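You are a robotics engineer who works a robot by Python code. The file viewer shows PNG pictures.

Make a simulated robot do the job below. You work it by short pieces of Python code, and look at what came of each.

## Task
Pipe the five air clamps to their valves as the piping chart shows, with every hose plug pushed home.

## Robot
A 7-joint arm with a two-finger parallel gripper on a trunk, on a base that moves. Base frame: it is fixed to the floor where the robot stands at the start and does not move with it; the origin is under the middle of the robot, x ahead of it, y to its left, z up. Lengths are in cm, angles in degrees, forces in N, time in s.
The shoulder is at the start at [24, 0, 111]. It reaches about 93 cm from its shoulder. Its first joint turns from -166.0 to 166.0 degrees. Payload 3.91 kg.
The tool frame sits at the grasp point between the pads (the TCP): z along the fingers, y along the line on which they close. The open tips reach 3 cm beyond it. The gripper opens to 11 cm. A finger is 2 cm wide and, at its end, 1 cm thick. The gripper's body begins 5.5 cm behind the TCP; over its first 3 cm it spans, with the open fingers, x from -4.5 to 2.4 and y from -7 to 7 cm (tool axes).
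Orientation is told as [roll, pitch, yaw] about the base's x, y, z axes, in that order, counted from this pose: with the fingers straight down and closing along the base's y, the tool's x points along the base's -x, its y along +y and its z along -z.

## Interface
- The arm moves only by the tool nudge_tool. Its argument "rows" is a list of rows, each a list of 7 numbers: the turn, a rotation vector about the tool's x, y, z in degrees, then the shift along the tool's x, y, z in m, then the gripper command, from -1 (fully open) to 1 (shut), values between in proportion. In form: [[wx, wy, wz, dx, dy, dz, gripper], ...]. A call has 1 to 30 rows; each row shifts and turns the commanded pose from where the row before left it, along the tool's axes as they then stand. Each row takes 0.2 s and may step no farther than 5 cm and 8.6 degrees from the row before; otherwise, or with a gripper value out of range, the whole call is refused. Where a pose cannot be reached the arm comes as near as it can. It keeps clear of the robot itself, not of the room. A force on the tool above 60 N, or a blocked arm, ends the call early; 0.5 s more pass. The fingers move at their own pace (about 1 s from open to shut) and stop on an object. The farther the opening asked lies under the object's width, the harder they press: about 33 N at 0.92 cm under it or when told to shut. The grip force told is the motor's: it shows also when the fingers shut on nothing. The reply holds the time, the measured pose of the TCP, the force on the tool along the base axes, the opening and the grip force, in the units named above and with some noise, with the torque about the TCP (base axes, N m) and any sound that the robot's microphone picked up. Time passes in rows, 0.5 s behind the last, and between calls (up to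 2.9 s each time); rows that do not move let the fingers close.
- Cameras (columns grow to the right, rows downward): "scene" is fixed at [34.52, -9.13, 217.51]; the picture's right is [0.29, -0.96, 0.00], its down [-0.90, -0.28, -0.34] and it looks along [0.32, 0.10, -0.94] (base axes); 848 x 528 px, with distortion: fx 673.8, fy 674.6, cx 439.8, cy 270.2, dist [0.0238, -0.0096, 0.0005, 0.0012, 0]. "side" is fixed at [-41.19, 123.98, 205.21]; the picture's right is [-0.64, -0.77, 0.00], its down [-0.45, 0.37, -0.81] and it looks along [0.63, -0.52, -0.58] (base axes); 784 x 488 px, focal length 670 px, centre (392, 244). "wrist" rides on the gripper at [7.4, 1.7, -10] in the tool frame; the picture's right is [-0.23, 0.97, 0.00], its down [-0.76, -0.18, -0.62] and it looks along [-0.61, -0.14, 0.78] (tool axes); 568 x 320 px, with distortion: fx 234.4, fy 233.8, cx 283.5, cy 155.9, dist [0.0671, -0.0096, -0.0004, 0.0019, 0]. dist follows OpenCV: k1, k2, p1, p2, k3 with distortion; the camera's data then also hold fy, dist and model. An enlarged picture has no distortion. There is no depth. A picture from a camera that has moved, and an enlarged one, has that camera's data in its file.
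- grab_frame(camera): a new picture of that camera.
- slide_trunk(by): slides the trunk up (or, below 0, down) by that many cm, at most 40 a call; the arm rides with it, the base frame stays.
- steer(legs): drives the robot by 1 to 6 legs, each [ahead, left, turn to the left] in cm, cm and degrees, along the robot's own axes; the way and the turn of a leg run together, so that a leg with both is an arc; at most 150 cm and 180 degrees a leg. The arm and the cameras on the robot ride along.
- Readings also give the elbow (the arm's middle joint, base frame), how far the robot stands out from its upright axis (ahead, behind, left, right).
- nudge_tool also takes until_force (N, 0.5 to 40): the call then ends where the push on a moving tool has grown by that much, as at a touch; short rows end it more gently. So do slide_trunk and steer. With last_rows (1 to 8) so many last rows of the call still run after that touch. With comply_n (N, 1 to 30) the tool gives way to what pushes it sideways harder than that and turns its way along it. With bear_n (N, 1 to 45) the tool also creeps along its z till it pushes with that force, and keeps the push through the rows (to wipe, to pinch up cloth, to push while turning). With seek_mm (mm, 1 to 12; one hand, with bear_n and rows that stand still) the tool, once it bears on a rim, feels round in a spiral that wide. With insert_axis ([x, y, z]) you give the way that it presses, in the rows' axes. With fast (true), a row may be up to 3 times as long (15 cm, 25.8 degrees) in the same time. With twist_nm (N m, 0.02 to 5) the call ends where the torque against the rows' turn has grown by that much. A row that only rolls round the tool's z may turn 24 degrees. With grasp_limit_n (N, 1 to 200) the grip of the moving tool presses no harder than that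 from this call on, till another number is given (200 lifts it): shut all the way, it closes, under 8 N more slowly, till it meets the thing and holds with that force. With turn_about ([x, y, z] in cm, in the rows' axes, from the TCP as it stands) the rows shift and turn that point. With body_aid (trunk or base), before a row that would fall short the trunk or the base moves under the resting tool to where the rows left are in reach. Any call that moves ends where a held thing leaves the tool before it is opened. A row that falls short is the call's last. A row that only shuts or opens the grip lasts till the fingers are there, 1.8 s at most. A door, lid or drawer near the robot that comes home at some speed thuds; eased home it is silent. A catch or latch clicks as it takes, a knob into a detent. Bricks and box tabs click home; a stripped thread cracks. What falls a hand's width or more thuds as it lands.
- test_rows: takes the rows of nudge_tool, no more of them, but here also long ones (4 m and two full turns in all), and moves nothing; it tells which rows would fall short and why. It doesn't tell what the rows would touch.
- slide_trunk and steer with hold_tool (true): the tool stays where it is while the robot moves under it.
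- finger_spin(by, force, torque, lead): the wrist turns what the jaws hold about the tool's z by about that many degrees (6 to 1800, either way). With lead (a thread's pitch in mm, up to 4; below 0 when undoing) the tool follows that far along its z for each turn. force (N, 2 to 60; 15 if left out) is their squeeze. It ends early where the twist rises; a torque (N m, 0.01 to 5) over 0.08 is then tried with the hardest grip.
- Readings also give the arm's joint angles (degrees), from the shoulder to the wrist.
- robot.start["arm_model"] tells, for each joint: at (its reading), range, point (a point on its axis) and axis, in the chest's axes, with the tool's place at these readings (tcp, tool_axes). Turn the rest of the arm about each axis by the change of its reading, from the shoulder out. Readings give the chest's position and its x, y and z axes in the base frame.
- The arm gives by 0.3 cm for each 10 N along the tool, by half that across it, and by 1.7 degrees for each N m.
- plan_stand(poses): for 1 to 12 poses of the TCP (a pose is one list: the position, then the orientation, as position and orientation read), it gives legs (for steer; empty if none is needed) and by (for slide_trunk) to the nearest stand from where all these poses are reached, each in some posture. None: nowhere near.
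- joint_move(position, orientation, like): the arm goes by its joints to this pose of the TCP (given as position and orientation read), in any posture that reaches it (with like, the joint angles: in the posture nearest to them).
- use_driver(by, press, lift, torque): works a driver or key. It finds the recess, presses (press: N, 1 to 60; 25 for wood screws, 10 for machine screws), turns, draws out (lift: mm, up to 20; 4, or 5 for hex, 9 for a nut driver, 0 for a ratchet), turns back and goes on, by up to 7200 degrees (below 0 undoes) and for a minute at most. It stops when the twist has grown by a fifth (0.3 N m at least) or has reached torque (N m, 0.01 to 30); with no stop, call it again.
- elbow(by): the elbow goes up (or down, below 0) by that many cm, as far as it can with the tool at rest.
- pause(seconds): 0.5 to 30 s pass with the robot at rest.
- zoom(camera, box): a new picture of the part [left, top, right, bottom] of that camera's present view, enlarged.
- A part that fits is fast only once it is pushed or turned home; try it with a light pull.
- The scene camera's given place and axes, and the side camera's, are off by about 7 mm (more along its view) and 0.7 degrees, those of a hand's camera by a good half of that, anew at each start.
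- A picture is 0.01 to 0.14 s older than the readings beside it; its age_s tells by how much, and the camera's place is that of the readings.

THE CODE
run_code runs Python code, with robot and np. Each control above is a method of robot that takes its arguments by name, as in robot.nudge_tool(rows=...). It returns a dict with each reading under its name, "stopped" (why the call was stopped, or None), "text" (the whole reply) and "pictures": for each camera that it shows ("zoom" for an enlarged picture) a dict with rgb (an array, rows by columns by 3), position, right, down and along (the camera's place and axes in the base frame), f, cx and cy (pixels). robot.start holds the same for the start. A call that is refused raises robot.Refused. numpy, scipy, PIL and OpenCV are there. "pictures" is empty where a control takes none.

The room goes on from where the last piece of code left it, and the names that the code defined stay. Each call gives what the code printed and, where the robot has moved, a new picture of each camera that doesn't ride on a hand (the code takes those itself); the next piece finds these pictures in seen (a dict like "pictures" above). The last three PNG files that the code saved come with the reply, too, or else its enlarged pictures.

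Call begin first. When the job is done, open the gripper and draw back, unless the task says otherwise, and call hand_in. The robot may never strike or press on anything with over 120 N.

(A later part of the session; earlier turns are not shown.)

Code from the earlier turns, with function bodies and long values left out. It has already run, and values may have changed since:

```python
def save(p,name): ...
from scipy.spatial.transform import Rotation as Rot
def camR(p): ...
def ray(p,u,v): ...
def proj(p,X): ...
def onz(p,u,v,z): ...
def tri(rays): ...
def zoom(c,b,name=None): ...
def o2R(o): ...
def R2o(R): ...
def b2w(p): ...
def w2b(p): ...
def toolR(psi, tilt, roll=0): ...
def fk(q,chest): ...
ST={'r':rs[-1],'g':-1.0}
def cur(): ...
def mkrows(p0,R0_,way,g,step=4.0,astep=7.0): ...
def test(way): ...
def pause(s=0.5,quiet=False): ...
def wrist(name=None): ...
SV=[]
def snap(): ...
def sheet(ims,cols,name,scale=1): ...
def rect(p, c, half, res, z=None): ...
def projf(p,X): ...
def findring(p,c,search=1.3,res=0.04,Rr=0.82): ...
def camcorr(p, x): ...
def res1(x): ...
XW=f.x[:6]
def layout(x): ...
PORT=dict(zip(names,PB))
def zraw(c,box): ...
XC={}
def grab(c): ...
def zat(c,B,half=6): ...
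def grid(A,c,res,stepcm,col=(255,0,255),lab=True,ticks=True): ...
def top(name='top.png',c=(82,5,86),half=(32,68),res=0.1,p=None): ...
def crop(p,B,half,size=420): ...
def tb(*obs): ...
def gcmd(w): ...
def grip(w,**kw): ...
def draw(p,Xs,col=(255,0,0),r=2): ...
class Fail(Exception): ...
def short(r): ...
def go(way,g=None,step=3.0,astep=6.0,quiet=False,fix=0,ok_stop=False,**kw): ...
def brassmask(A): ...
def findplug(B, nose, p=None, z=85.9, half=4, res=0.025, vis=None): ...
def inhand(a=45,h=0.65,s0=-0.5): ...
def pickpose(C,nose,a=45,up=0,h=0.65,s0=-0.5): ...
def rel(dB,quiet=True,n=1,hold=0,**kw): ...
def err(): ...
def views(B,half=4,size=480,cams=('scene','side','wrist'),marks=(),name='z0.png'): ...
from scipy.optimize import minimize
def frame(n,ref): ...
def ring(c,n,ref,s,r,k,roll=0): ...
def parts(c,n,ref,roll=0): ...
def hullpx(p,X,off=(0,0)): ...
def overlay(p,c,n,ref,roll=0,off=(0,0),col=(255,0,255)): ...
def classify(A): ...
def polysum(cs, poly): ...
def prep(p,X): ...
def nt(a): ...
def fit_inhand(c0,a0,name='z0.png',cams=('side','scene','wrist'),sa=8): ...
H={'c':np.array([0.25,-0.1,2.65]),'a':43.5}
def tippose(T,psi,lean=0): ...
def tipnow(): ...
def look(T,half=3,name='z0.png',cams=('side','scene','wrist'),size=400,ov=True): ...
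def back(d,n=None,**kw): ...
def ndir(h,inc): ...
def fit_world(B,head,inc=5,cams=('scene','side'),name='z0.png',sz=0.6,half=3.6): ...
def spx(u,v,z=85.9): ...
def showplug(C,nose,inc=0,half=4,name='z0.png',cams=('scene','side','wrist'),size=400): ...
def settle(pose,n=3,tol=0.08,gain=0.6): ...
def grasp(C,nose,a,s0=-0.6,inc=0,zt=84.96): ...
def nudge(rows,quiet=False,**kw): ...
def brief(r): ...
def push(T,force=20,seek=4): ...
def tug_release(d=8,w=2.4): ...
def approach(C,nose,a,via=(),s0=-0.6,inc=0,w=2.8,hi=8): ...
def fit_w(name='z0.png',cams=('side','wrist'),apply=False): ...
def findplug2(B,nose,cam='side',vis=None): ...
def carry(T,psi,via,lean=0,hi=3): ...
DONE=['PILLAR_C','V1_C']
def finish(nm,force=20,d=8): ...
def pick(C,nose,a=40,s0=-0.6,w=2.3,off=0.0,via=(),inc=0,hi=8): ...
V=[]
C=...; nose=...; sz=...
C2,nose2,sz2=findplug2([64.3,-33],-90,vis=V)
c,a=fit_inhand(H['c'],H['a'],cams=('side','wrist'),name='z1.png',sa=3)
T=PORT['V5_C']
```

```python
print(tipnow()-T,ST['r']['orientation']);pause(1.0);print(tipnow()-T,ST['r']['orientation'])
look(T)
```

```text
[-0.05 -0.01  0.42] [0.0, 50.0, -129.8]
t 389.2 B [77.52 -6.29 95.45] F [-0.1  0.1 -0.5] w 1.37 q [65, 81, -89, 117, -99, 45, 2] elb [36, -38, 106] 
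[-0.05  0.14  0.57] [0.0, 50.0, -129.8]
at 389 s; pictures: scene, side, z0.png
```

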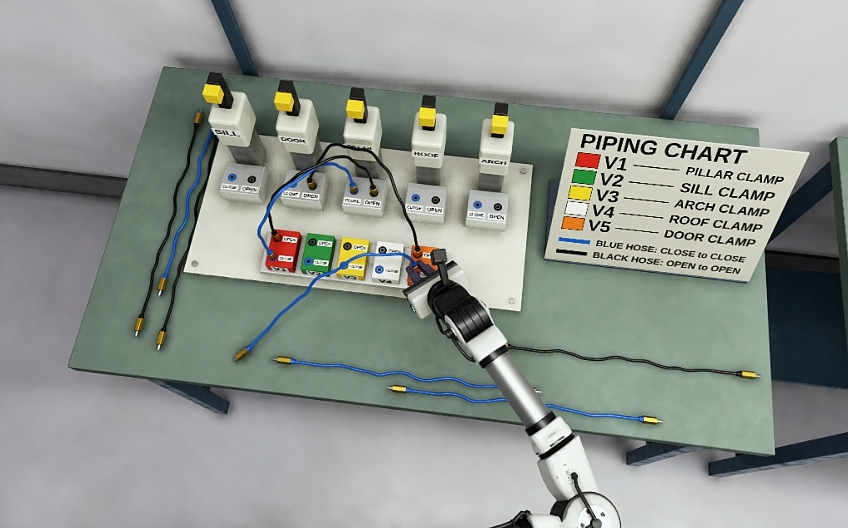

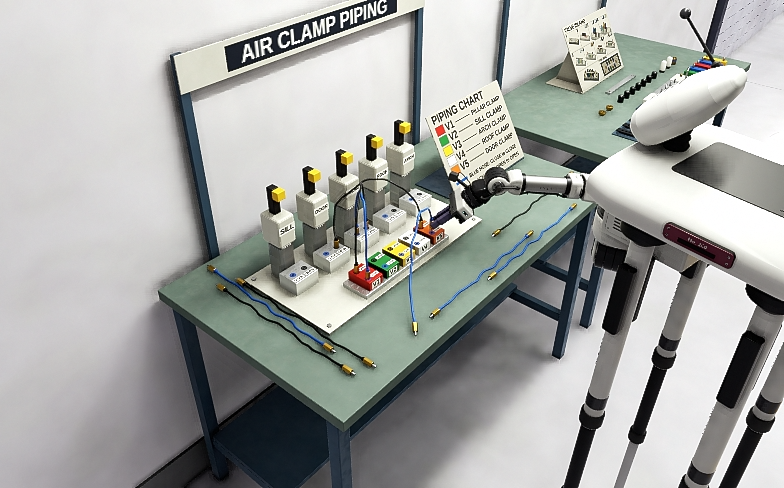

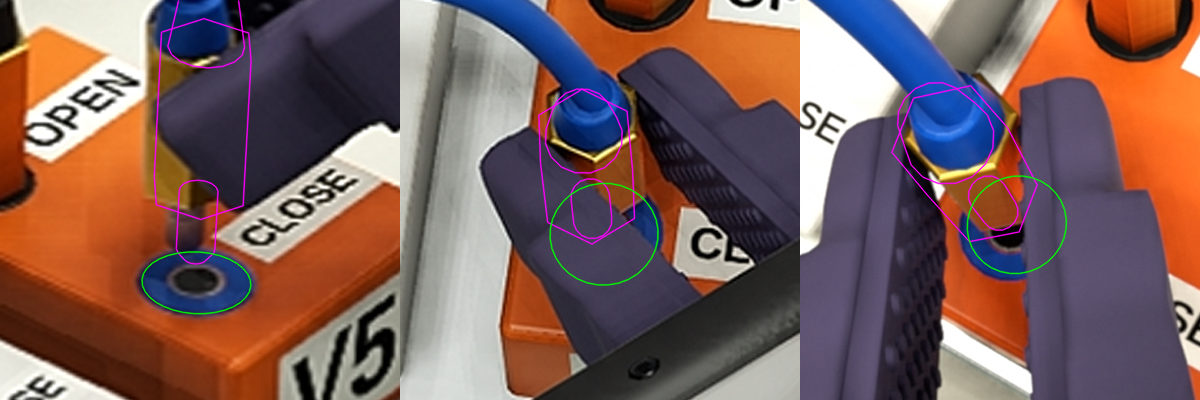

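```python
rel([-0.15,-0.12,0])
finish('V5_C')
go((b2w([66,-16,108]),toolR(45,10)))
V=[];C,nose,sz=findplug(spx(241,354)[:2],140,vis=V);print(C,nose,sz);sheet(V,1,'z1.png')
```

```text
touch: tip-port [-0.19 -0.22 -0.39] F [ 0.7  1.  -0.1]
t 409.7 B [76.97 -6.55 93.96] F [0.3 1.  7.2] w 1.37 q [66, 80, -91, 118, -103, 44, 6] elb [36, -38, 105] 
    ['the tool went since the first touch: [-0.26, -0.11, -0.29]']
after: tip-port [-0.53 -0.16 -0.91] ori [-0.2, 50.3, -132.2]
Traceback (most recent call last):
  File "code54", line 3, in <module>
    finish('V5_C')
    ~~~~~~^^^^^^^^
  File "code34", line 5, in finish
    if not push(T,force): look(T);raise Fail('no snap')
                                  ^^^^^^^^^^^^^^^^^^^^^
Fail: no snap
at 410 s; pictures: scene, side, z0.png
```

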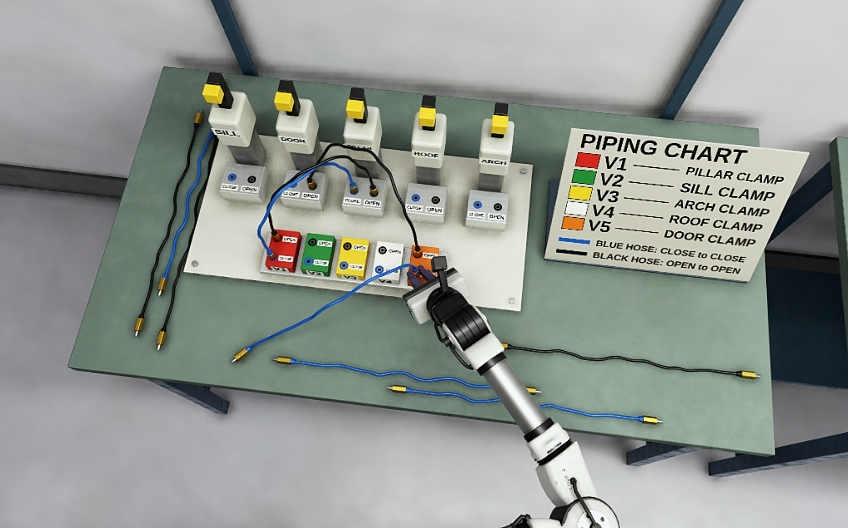

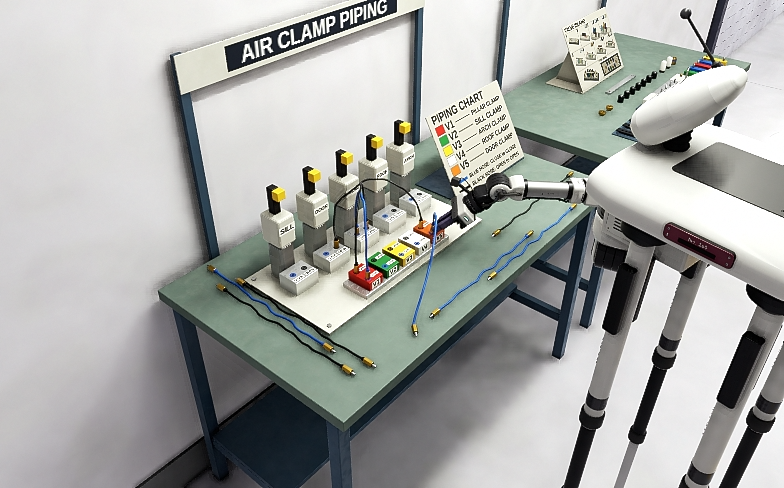

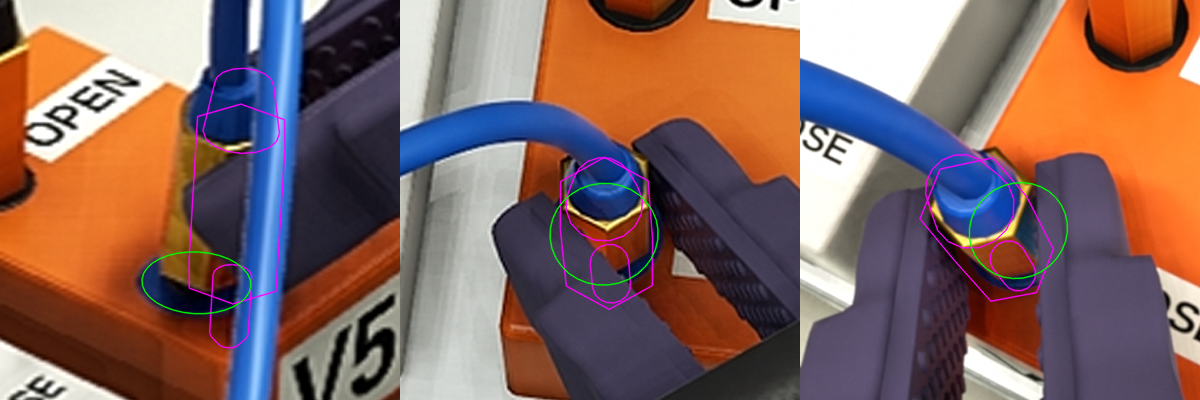

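```python
r=pause();p0=tipnow()
rel([0.28,0.12,0.1],n=2,hold=2,quiet=False);print(tipnow()-T)
look(T,name='z1.png',ov=False)
r=rel([0,0,-1.6],n=16,until_force=20,quiet=False);print(tipnow()-T)
pause()
look(T,ov=False)
```

```text
t 410.2 B [76.97 -6.54 93.95] F [-1.7 -0.4  7.6] w 1.37 q [66, 80, -91, 118, -104, 44, 6] elb [36, -38, 105] 
t 411.1 B [77.17 -6.48 93.92] F [-7.4 -2.3  5.8] w 1.37 q [66, 80, -91, 118, -103, 44, 6] elb [36, -37, 106] 
[-0.35 -0.12 -0.97]
t 415.1 B [77.27 -6.47 93.49] F [-3.4 -1.   4.8] w 1.37 q [66, 80, -91, 118, -104, 43, 5] elb [36, -38, 105] STOP:stopped in row 16: the force on the tool changed by as much as was asked; the commanded po
    ['heard: snap']
[-0.21 -0.08 -1.37]
t 415.7 B [77.28 -6.46 93.5 ] F [-2.8 -0.2  3.7] w 1.37 q [66, 80, -91, 118, -104, 44, 6] elb [36, -38, 105]
at 416 s; pictures: scene, side, z1.png, z0.png
```

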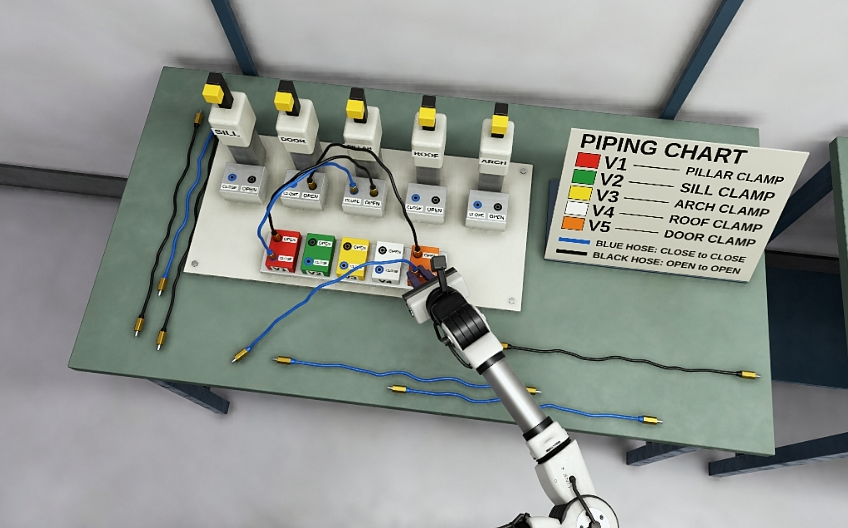

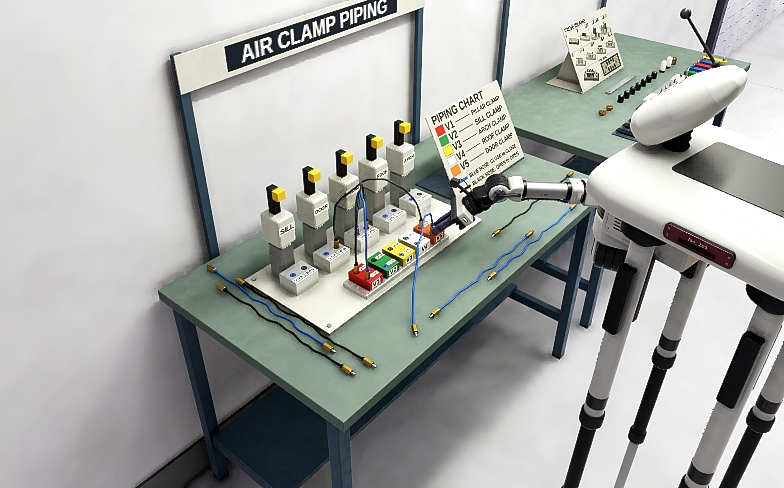

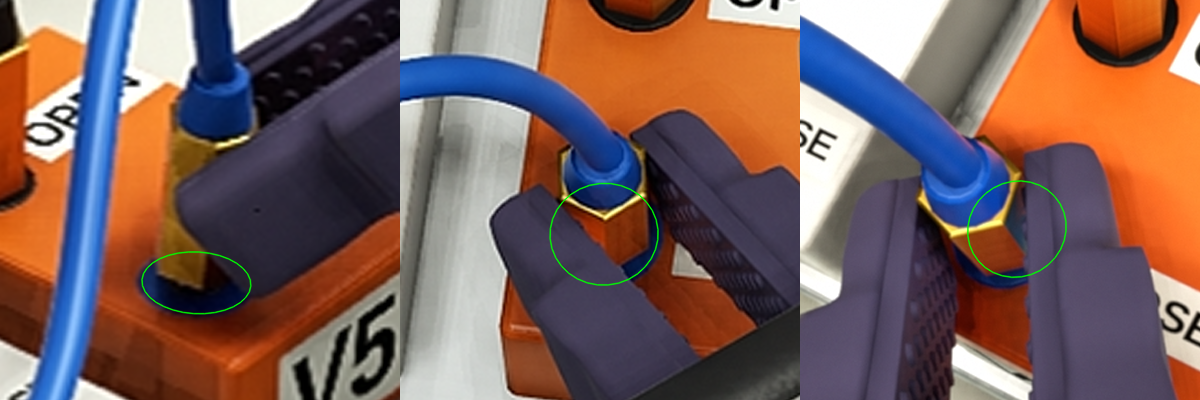

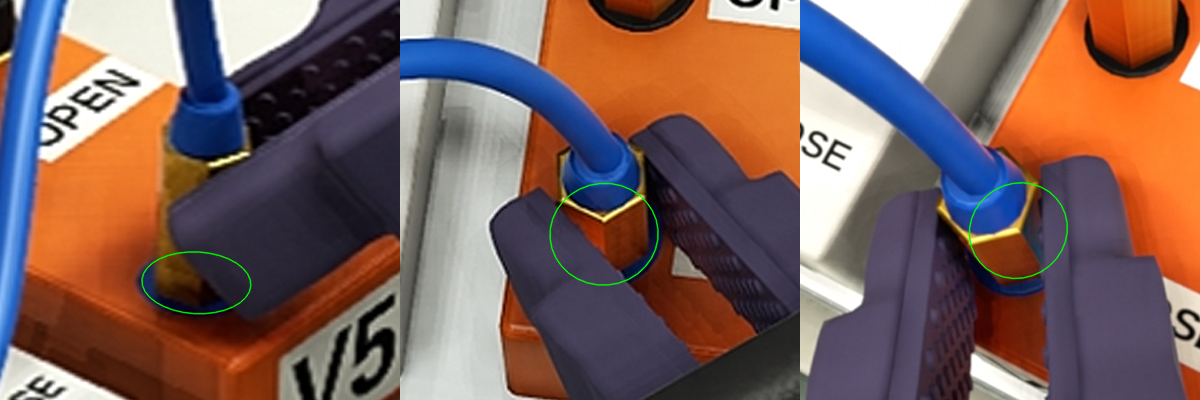

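```python
def snapped(r): return 'snap' in ''.join(l for l in r['text'].split('\n') if l.startswith('heard'))
def push(T,force=20,seek=4):
    r=rel([0,0,-2.0],n=16,until_force=9)
    d=tipnow()-T;print('touch: tip-port',d,'F',w2b(r['wrist_force']).round(1))
    ok=snapped(r)
    if not ok and d[2]>-0.5:
        p,R=cur();ax=R.T@np.array([0,0,-1.])
        r=nudge([[0,0,0,0,0,0,1]]*10,bear_n=force,seek_mm=seek,insert_axis=[float(x) for x in ax]);ok=snapped(r)
        d=tipnow()-T;print('after seek',d)
    if not ok and d[2]<=-0.5:
        r=rel([0,0,-2.4],n=20,until_force=force+2);ok=snapped(r)
    print('after: tip-port',tipnow()-T,'ori',ST['r']['orientation'],'F',w2b(r['wrist_force']).round(1))
    return ok
tug_release();DONE.append('V5_C');look(T,ov=False,half=3.5)
go((b2w([66,-16,108]),toolR(45,10)))
V=[];C,nose,sz=findplug(spx(241,354)[:2],140,vis=V);print(C,nose,sz);sheet(V,1,'z1.png')
```

```text
tug Fz -6.8 dz 0.09
t 422.8 B [ 72.84 -10.17  98.87] F [-0.3 -0.1  0.4] w 2.38 q [74, 84, -85, 124, -94, 48, 2] elb [30, -39, 107] 
t 424.7 B [ 65.89 -15.87 107.98] F [ 0.3 -1.2  0.5] w 2.38 q [70, 108, -75, 113, -66, 86, -8] elb [33, -37, 123] 
   err [ 0.11 -0.13  0.02] 0.59
[59.53 27.18 85.9 ] 138.5 (np.float64(1.47), np.float64(2.68))
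at 425 s; pictures: scene, side, z0.png, z1.png
```

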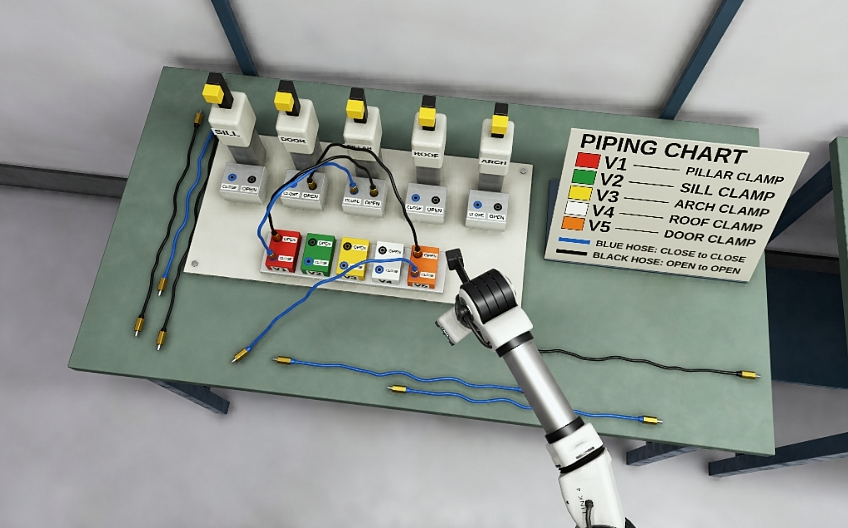

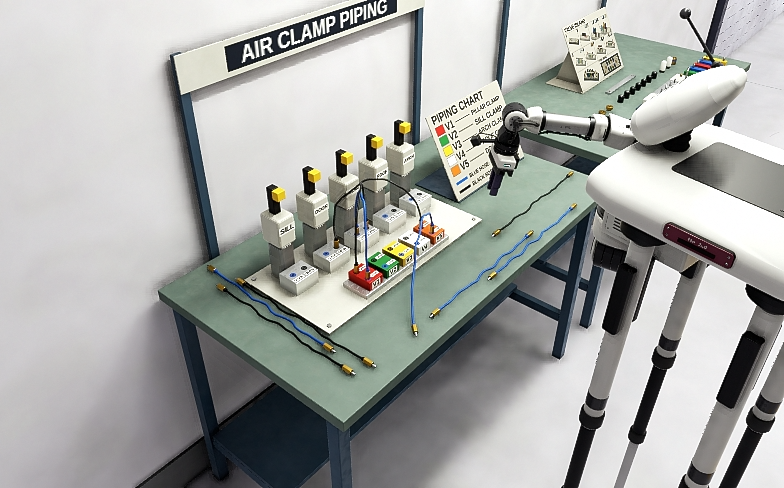

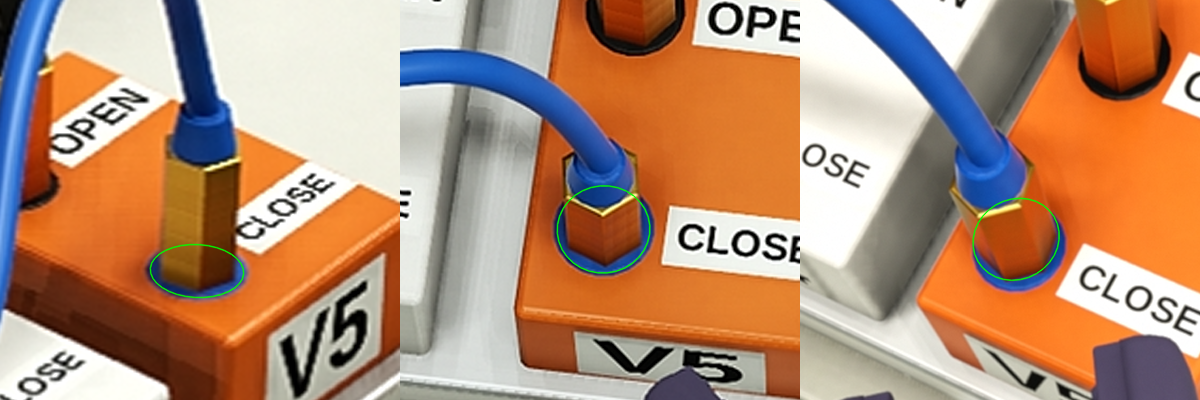

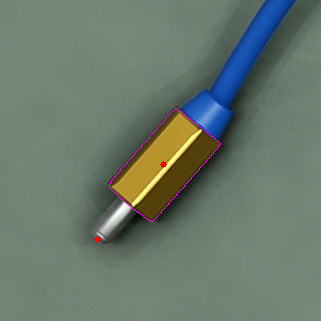

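```python
def fit_w(name='z0.png',cams=('side','wrist'),sa=1.2):
    p,R=cur();c0=H['c'].copy();a0=H['a'];X=p+R@c0
    vs=[crop(zat(c,w2b(X),3.2),w2b(X),3.2,400) for c in cams];cs,sc=prep(vs[-1],X)
    n0=nt(a0);m0=np.cross([0,1,0],n0);Y=np.array([0,1.,0])
    def pose(x): return c0+x[0]*m0+x[1]*Y+x[2]*n0,a0+x[3]*10
    def cost(x):
        ct,a=pose(x);c=p+R@ct;n=R@nt(a)
        hx=np.r_[ring(c,n,R[:,1],-1.28,0.74,6,x[4]*30),ring(c,n,R[:,1],1.28,0.74,6,x[4]*30)]
        return -polysum(cs,hullpx(vs[-1],hx))*sc*sc+0.006*((x[0]/0.3)**2+(x[1]/0.08)**2+(x[2]/0.15)**2+(x[3]*10/sa)**2)+0.002*x[4]**2
    f=min((minimize(cost,np.array([0,0,0,0,s]),method='L-BFGS-B',options=dict(eps=0.01,maxiter=40)) for s in (0,0.6,-0.6)),key=lambda f:f.fun)
    c,a=pose(f.x)
    ims=[overlay(v,p+R@c,R@nt(a),R[:,1],f.x[4]*30) for v in vs]
    if name: sheet(ims,len(ims),name)
    print('inhand c',c,'a',round(a,1),'d(m,y,n)',f.x[:3],'roll',round(f.x[4]*30),'J',round(f.fun,2))
    return c*[1,0,1]+[0,-0.05,0],a
pick(C,nose,40,w=2.6,via=[(b2w([62,10,108]),toolR(0,0)),(b2w([60,25,104]),toolR(-42,-20))])
go([(b2w([63,24,99]),toolR(-45,0)),tippose([67,18,98],-45,-15)],step=2.5);pause(quiet=True)
H['c'],H['a']=fit_w(cams=('wrist',))
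T=PORT['DOOR_C']
way=[tippose([73,16,108],-45,-10),tippose([80,19,113],-35,-5),tippose([88,20,113],-30,0),tippose([94.5,22,112],-30,0),tippose([95.5,24,106],-38,0)]
print(test(way+[tippose([95.6,24,98],-45),tippose(T-[0,0,1.5],-45)])['text'])
go(way,step=2,until_force=6)
w=wrist('w0.png')
```

```text
t 431.3 B [60.77 25.9  89.33] F [-0.1 -0.4 -1. ] w 2.56 q [15, 86, -94, 100, -57, 71, 108] elb [58, -17, 108] 
   err [0.08 0.11 0.06] 0.26
settle [0.08 0.11 0.06]
corner z 84.94 stopped
t 435.1 B [60.69 25.88 88.04] F [0.1 0.  0. ] w 1.35 q [15, 85, -96, 99, -57, 70, 107] elb [57, -16, 107] 
nominal in hand {'c': array([ 0.14, -0.1 ,  2.75]), 'a': 40}
t 441.0 B [ 66.43  18.85 102.66] F [-0.9 -0.1 -0.8] w 1.35 q [3, 116, -96, 110, -90, 102, 138] elb [56, -8, 127] 
   err [-0.21 -0.16 -0.08] 0.34
inhand c [0.02 0.15 2.91] a 40.3 d(m,y,n) [0.05 0.22 0.19] roll 0 J -0.58
every row is in reach
t 458.5 B [ 93.7   25.09 110.06] F [ 0.3 -0.2 -0.6] w 1.35 q [-27, 105, -105, 35, -119, 92, 86] elb [56, 9, 119] 
   err [0.01 0.25 0.3 ] 0.46
at 459 s; pictures: scene, side, z0.png, w0.png
```

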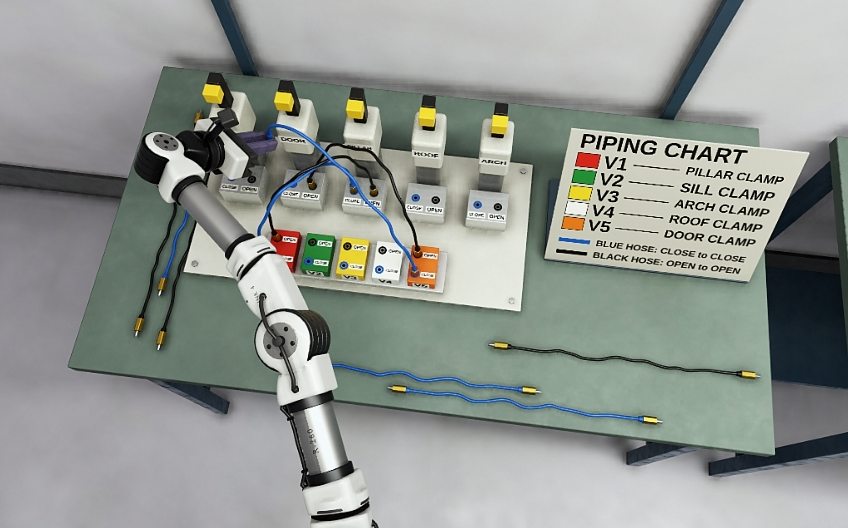

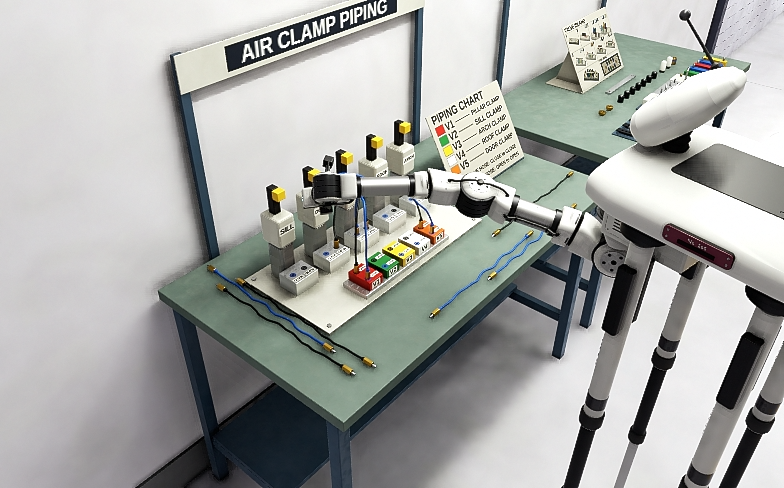

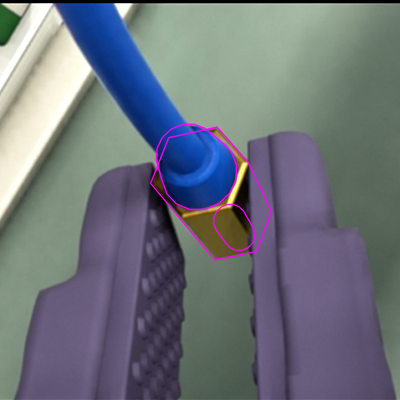

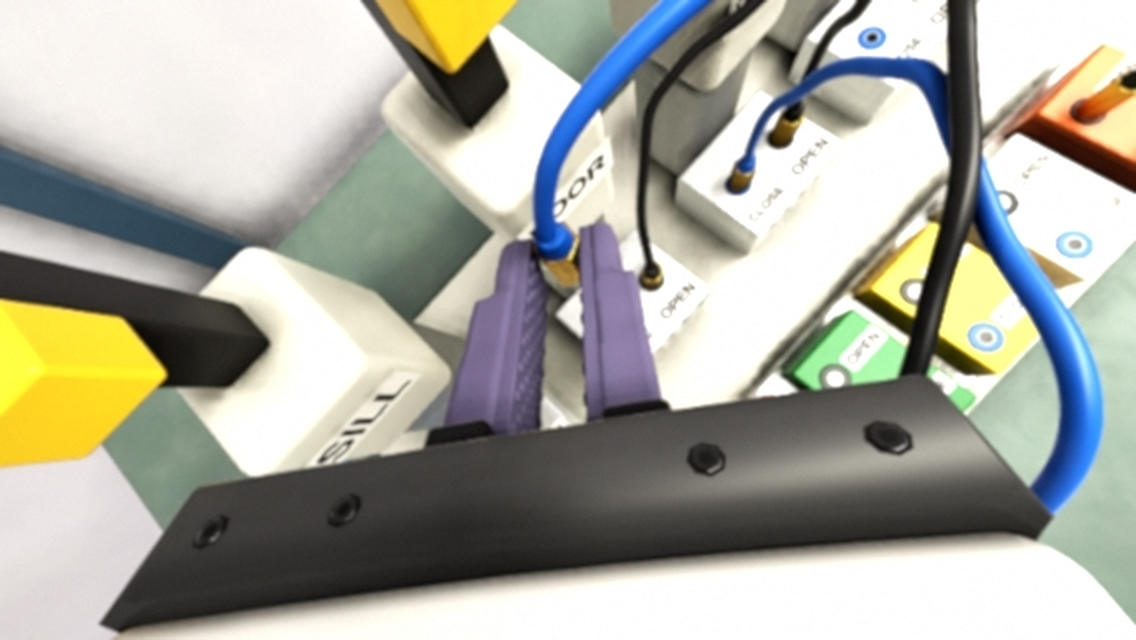

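```python
Ms=[];
for s in SV:
    R=o2R(s['o']);q=camcorr(s['p'],XW)
    Ms.append(np.r_[R.T@(q['position']-s['pos']),Rot.from_matrix(R.T@camR(q).T).as_rotvec()])
Ms=np.array(Ms);print(Ms.mean(0),Ms.std(0))
MP=Ms[:,:3].mean(0);MR=Rot.from_rotvec(Ms[:,3:]).mean().as_matrix()
_camcorr=camcorr
def fixw(q):
    p,R=cur();q=dict(q);q['position']=p+R@MP;q['right'],q['down'],q['along']=(R@MR).T;return q
def grab(c):
    q=camcorr(robot.grab_frame(camera=c)['pictures'][c],XC[c])
    return fixw(q) if c=='wrist' else q
_zat=zat
def zat(c,B,half=6):
    q=_zat(c,B,half);return fixw(q) if c=='wrist' else q
go([tippose([95.6,24,99],-45),tippose(T+[0,0,3],-45)],step=1.5,until_force=6,quiet=True)
pause(quiet=True);H['c'],H['a']=fit_w(cams=('wrist',),name='z1.png')
carry(T,-45,[]);pause(quiet=True)
look(T,cams=('scene','wrist'),half=4,size=450)
```

```text
[  7.88   2.04 -10.21  -0.48  -0.61   1.73] [0.09 0.05 0.08 0.   0.   0.  ]
inhand c [-0.01  0.01  2.95] a 40.5 d(m,y,n) [0.01 0.06 0.06] roll 0 J -0.74
t 467.1 B [93.93 24.68 95.6 ] F [0.1 0.2 0.5] w 1.35 q [-30, 93, -108, 30, -122, 88, 97] elb [56, 11, 112] 
   err [0.06 0.05 0.15] 0.22
settle [ 0.06  0.05 -0.  ]
at 468 s; pictures: scene, side, z1.png, z0.png
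```

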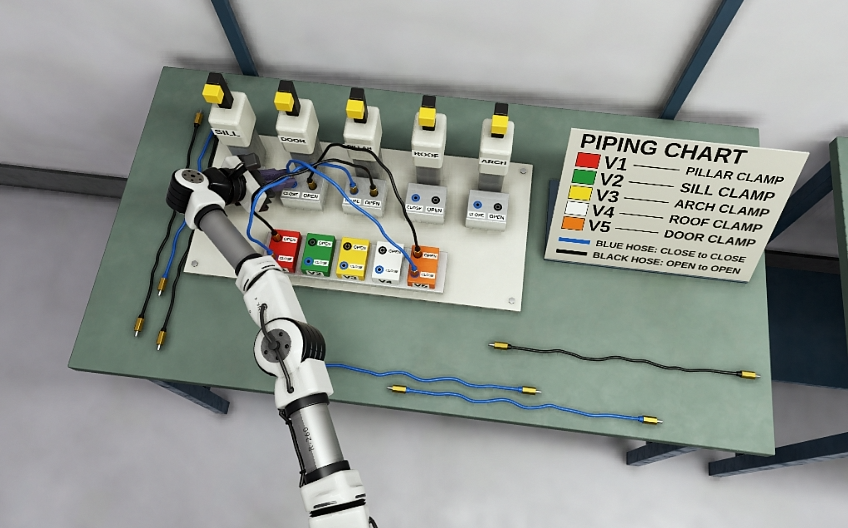

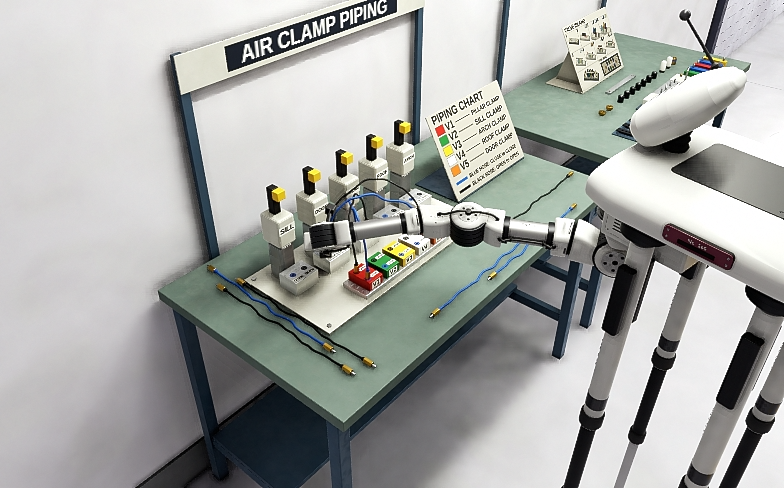

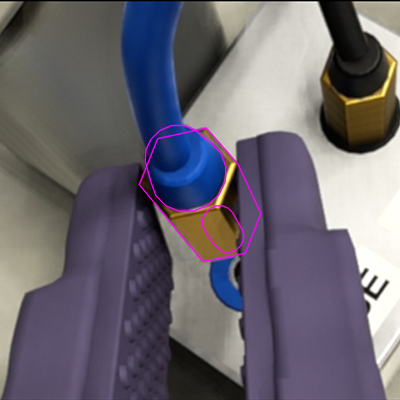

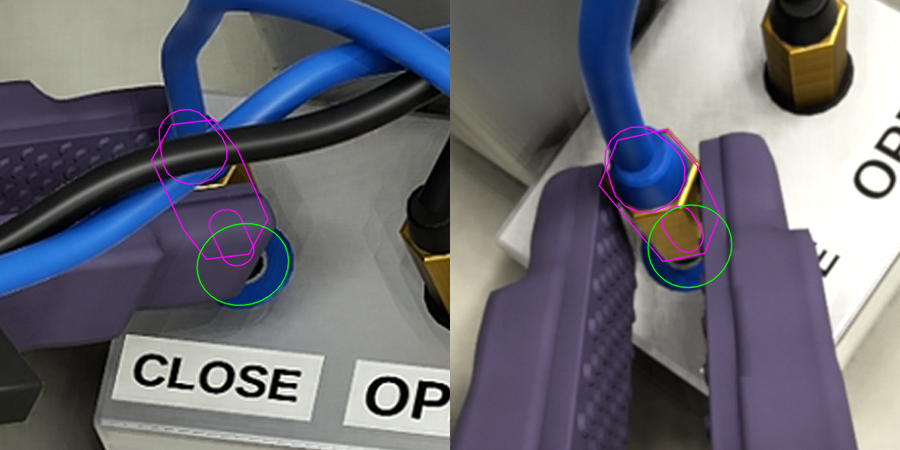

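```python
finish('DOOR_C',d=7)
views(np.array([86,24,100.]),14,size=500,cams=('scene','side'),name='z1.png');
```

```text
touch: tip-port [ 0.15 -0.03 -0.04] F [3.1 2.4 0.8]
t 473.9 B [94.22 24.93 93.81] F [1.2 2.4 8. ] w 1.35 q [-36, 89, -110, 18, -124, 86, 94] elb [55, 15, 109] STOP:stopped in row 10: it sank and bears again, or is held from two sides; the commanded pose 
    ['the tool went since the first touch: [-0.01, 0.19, -1.02]', 'heard: snap']
after seek [ 0.32 -0.05 -1.21]
after: tip-port [ 0.32 -0.05 -1.21] ori [1.7, 52.7, 145.6] F [ 0.1 -0.8  3.2]
tug Fz -3.0 dz 0.04
Traceback (most recent call last):
  File "code59", line 2, in <module>
    finish('DOOR_C',d=7)
    ~~~~~~^^^^^^^^^^^^^^
  File "code34", line 6, in finish
    tug_release(d);DONE.append(nm)
    ~~~~~~~~~~~^^^
  File "code29", line 7, in tug_release
    if not(F<-3 and dz<0.25): raise Fail('tug')
                              ^^^^^^^^^^^^^^^^^
Fail: tug
at 476 s; pictures: scene, side
```

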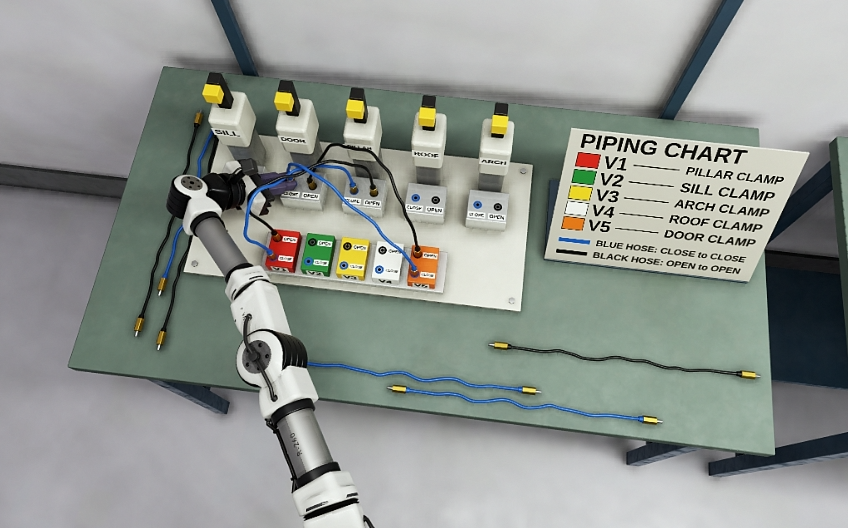

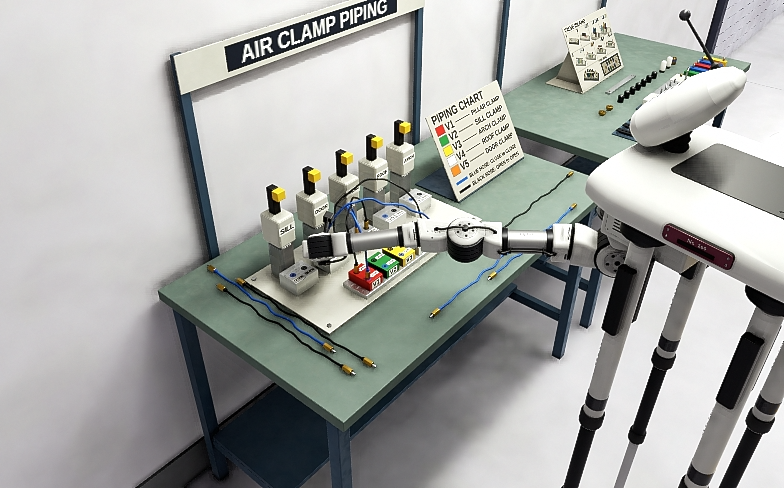

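```python
def tug_release(d=8,w=2.4):
    p0=cur()[0]
    for k in range(3):
        rel([0,0,0.6 if k==0 else 0.3],n=6 if k==0 else 3,until_force=9);r=pause(quiet=True)
        F=r['mean force'][2];dz=cur()[0][2]-p0[2]
        if F<-5 or dz>0.3: break
    print('tug Fz',round(F,1),'dz',round(dz,2))
    if not(F<-4 and dz<0.3): raise Fail('tug')
    rel([0,0,-0.2])
    ST['g']=gcmd(w);nudge([[0,0,0,0,0,0,ST['g']]],quiet=True)
    r=back(d,until_force=6)
    if r['stopped']: raise Fail('snag')
tug_release(7);DONE.append('DOOR_C')
look(T,ov=False,half=3.5,cams=('scene','wrist'))
views(np.array([86,24,100.]),14,size=500,cams=('scene','side'),name='z1.png');
```

```text
tug Fz -9.9 dz 0.23
t 483.6 B [90.19 28.87 98.57] F [-0.1  0.2  0. ] w 2.36 q [-34, 96, -109, 32, -122, 95, 99] elb [55, 13, 113]
at 484 s; pictures: scene, side, z0.png, z1.png
```

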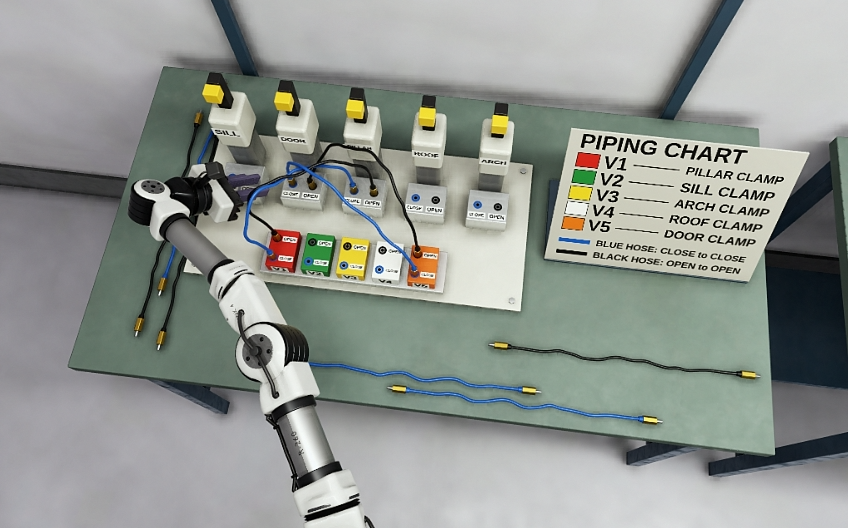

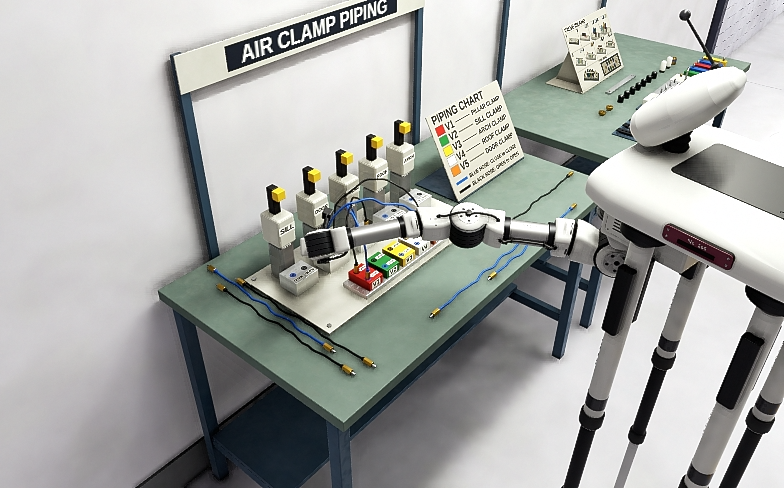

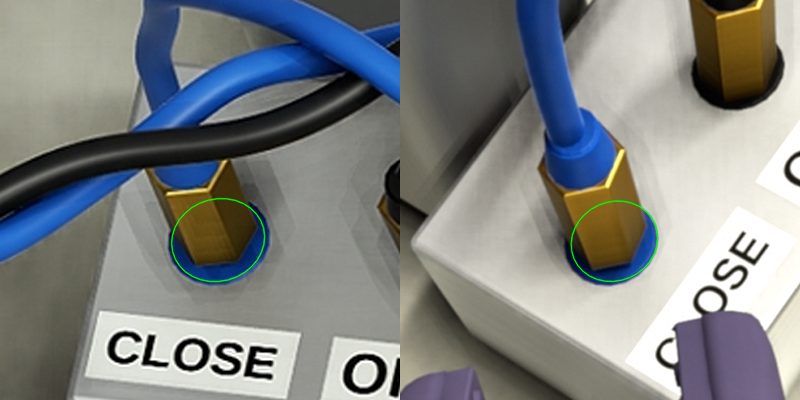

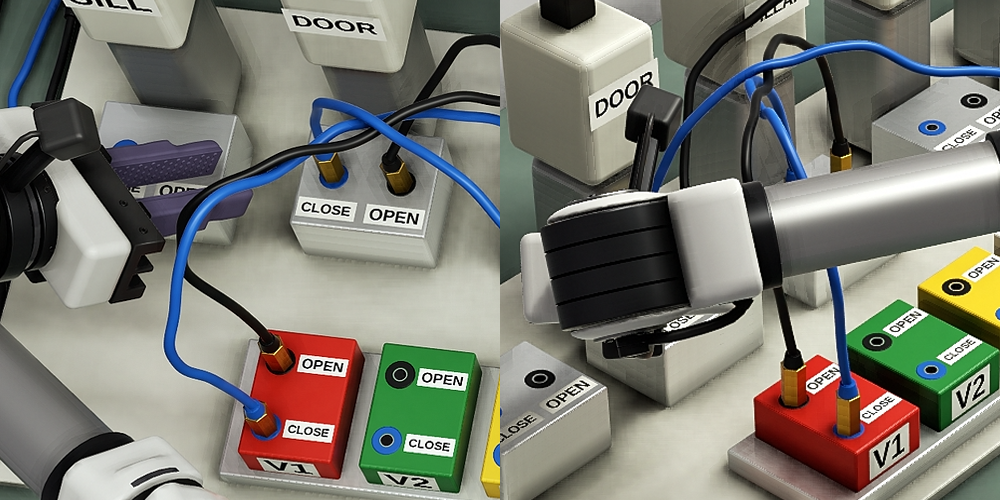

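```python
go([(b2w([85,34,104]),toolR(-42,50)),(b2w([72,36,110]),toolR(-35,35))],until_force=6,quiet=True)
go([(b2w([62,15,110]),toolR(0,10)),(b2w([62,22,112]),toolR(20,0))])
views(np.array([88,6,98.]),22,size=600,cams=('scene','side'),name='z1.png');
top(c=(72,-25,86),half=(22,52),res=0.1)
```

```text
t 496.2 B [ 62.11  22.18 111.92] F [ 1.2 -0.4  0.5] w 2.36 q [9, 109, -73, 100, -68, 103, 66] elb [57, -12, 124] 
   err [-0.11 -0.18  0.08] 0.37
at 496 s; pictures: scene, side, z1.png, top.png
```

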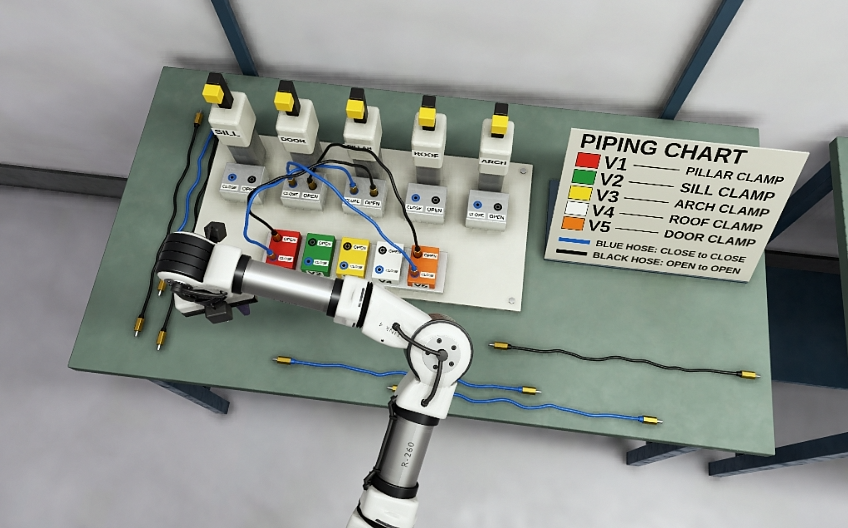

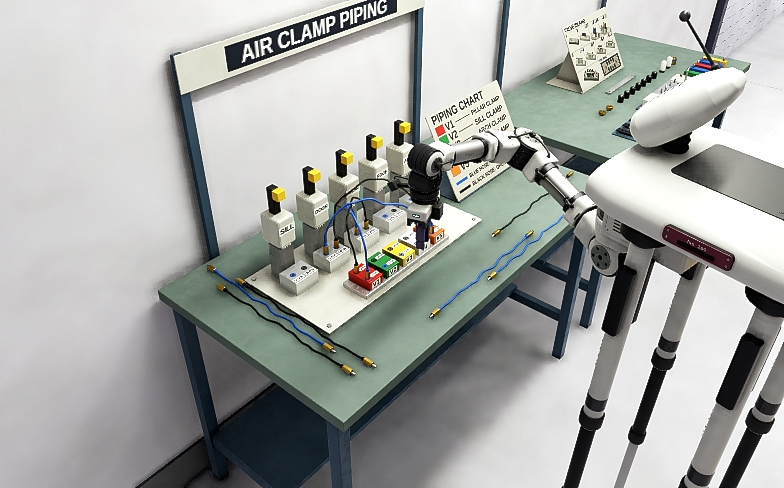

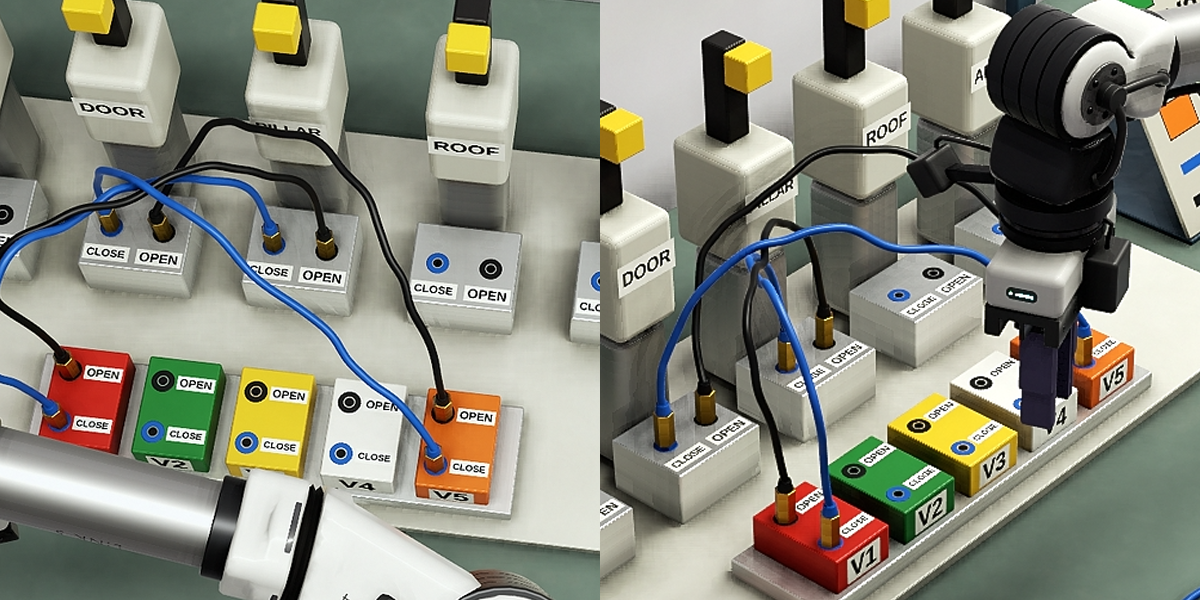

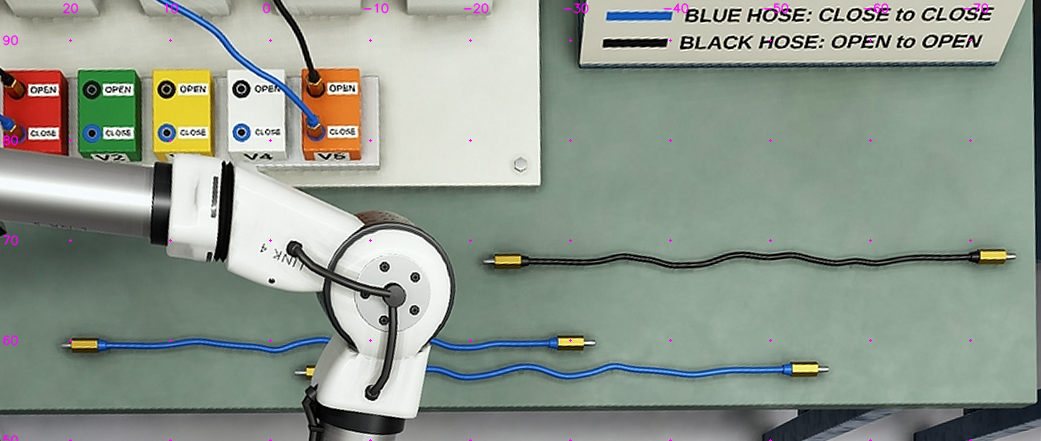

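```python
C,nose,sz=findplug([68,-23.7],90);print(C,nose,sz)
C3,n3,_=findplug([68.3,-72],-90);CB3r,nB3r,_=findplug([59.7,-30],-90);CB4r,nB4r,_=findplug([57,-53.5],-90);print(CB3r,nB3r,CB4r,nB4r)
T=PORT['V4_O']
H['c'],H['a']=np.array([0.1,-0.05,2.8]),40
via=[(b2w([64,0,106]),toolR(-30,0)),(b2w([66,-18,102]),toolR(-80,-20))]
print(test(via+[pickpose(C,nose,40),(b2w([68,-18,99]),toolR(-80,0)),tippose([69,-10,95],-50),tippose([76,2,95],-20),tippose(T,-20)])['text'])
pick(C,nose,40,w=2.6,via=via)
go([(b2w([68,-19,99]),toolR(-80,0)),tippose([69,-10,95],-50)],step=2.5);pause(quiet=True)
H['c'],H['a']=fit_w(cams=('scene','wrist'))
```

```text
[ 67.89 -23.77  85.9 ] 90.0 (np.float64(1.48), np.float64(2.65))
[ 59.75 -30.06  85.9 ] -90.0 [ 57.11 -53.45  85.9 ] -90.0
every row is in reach
t 502.8 B [ 67.73 -25.55  89.47] F [0.4 0.5 0. ] w 2.57 q [72, 76, -86, 89, -64, 90, 96] elb [32, -39, 104] 
   err [ 0.16  0.02 -0.08] 0.34
settle [-0.02 -0.09  0.07]
corner z 84.95 stopped
t 507.8 B [ 67.83 -25.38  87.96] F [-0.1 -0.  -0.2] w 1.36 q [72, 75, -87, 88, -65, 89, 95] elb [32, -39, 103] 
nominal in hand {'c': array([ 0.21, -0.1 ,  2.6 ]), 'a': 40}
t 514.5 B [67.37 -8.56 98.94] F [ 0.5  0.6 -0.8] w 1.36 q [43, 114, -98, 134, -117, 101, 131] elb [46, -28, 125] 
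   err [0.21 0.14 0.07] 0.32
inhand c [0.31 0.01 2.68] a 40.2 d(m,y,n) [ 0.13  0.08 -0.02] roll -1 J -0.89
at 516 s; pictures: scene, side, z0.png
```

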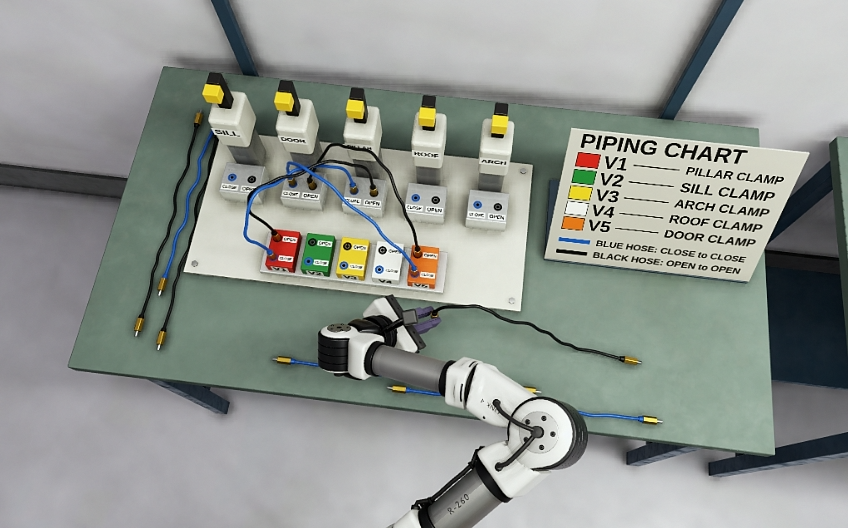

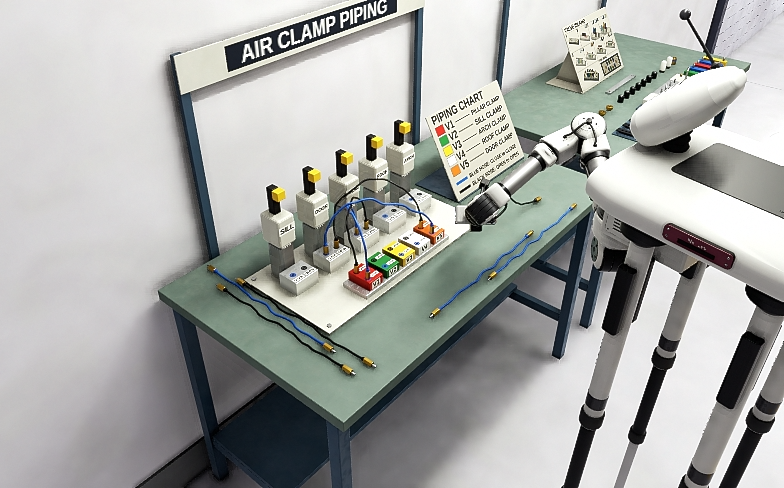

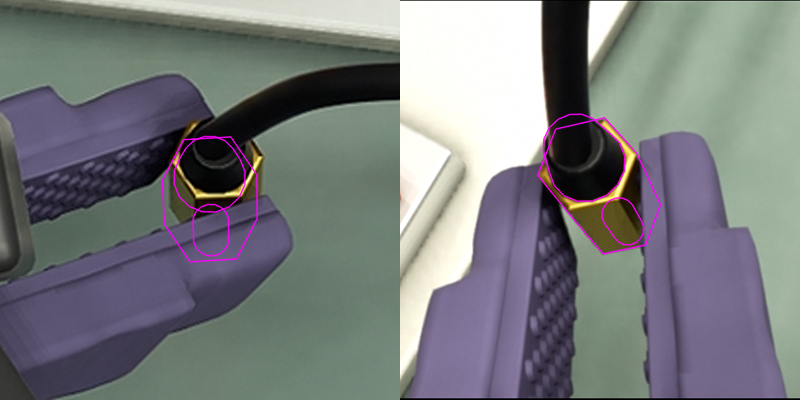

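```python
carry(T,-25,[tippose([73,2,94],-30),tippose([79,3,93],-25)],hi=2);pause(quiet=True)
look(T,half=4,name='z0.png')
```

```text
t 519.2 B [81.22  2.96 95.26] F [-0.1 -0.3 -0.4] w 1.36 q [26, 107, -106, 113, -129, 82, 111] elb [54, -22, 120] 
   err [0.02 0.14 0.06] 0.2
settle [0.1  0.04 0.06]
at 521 s; pictures: scene, side, z0.png
```

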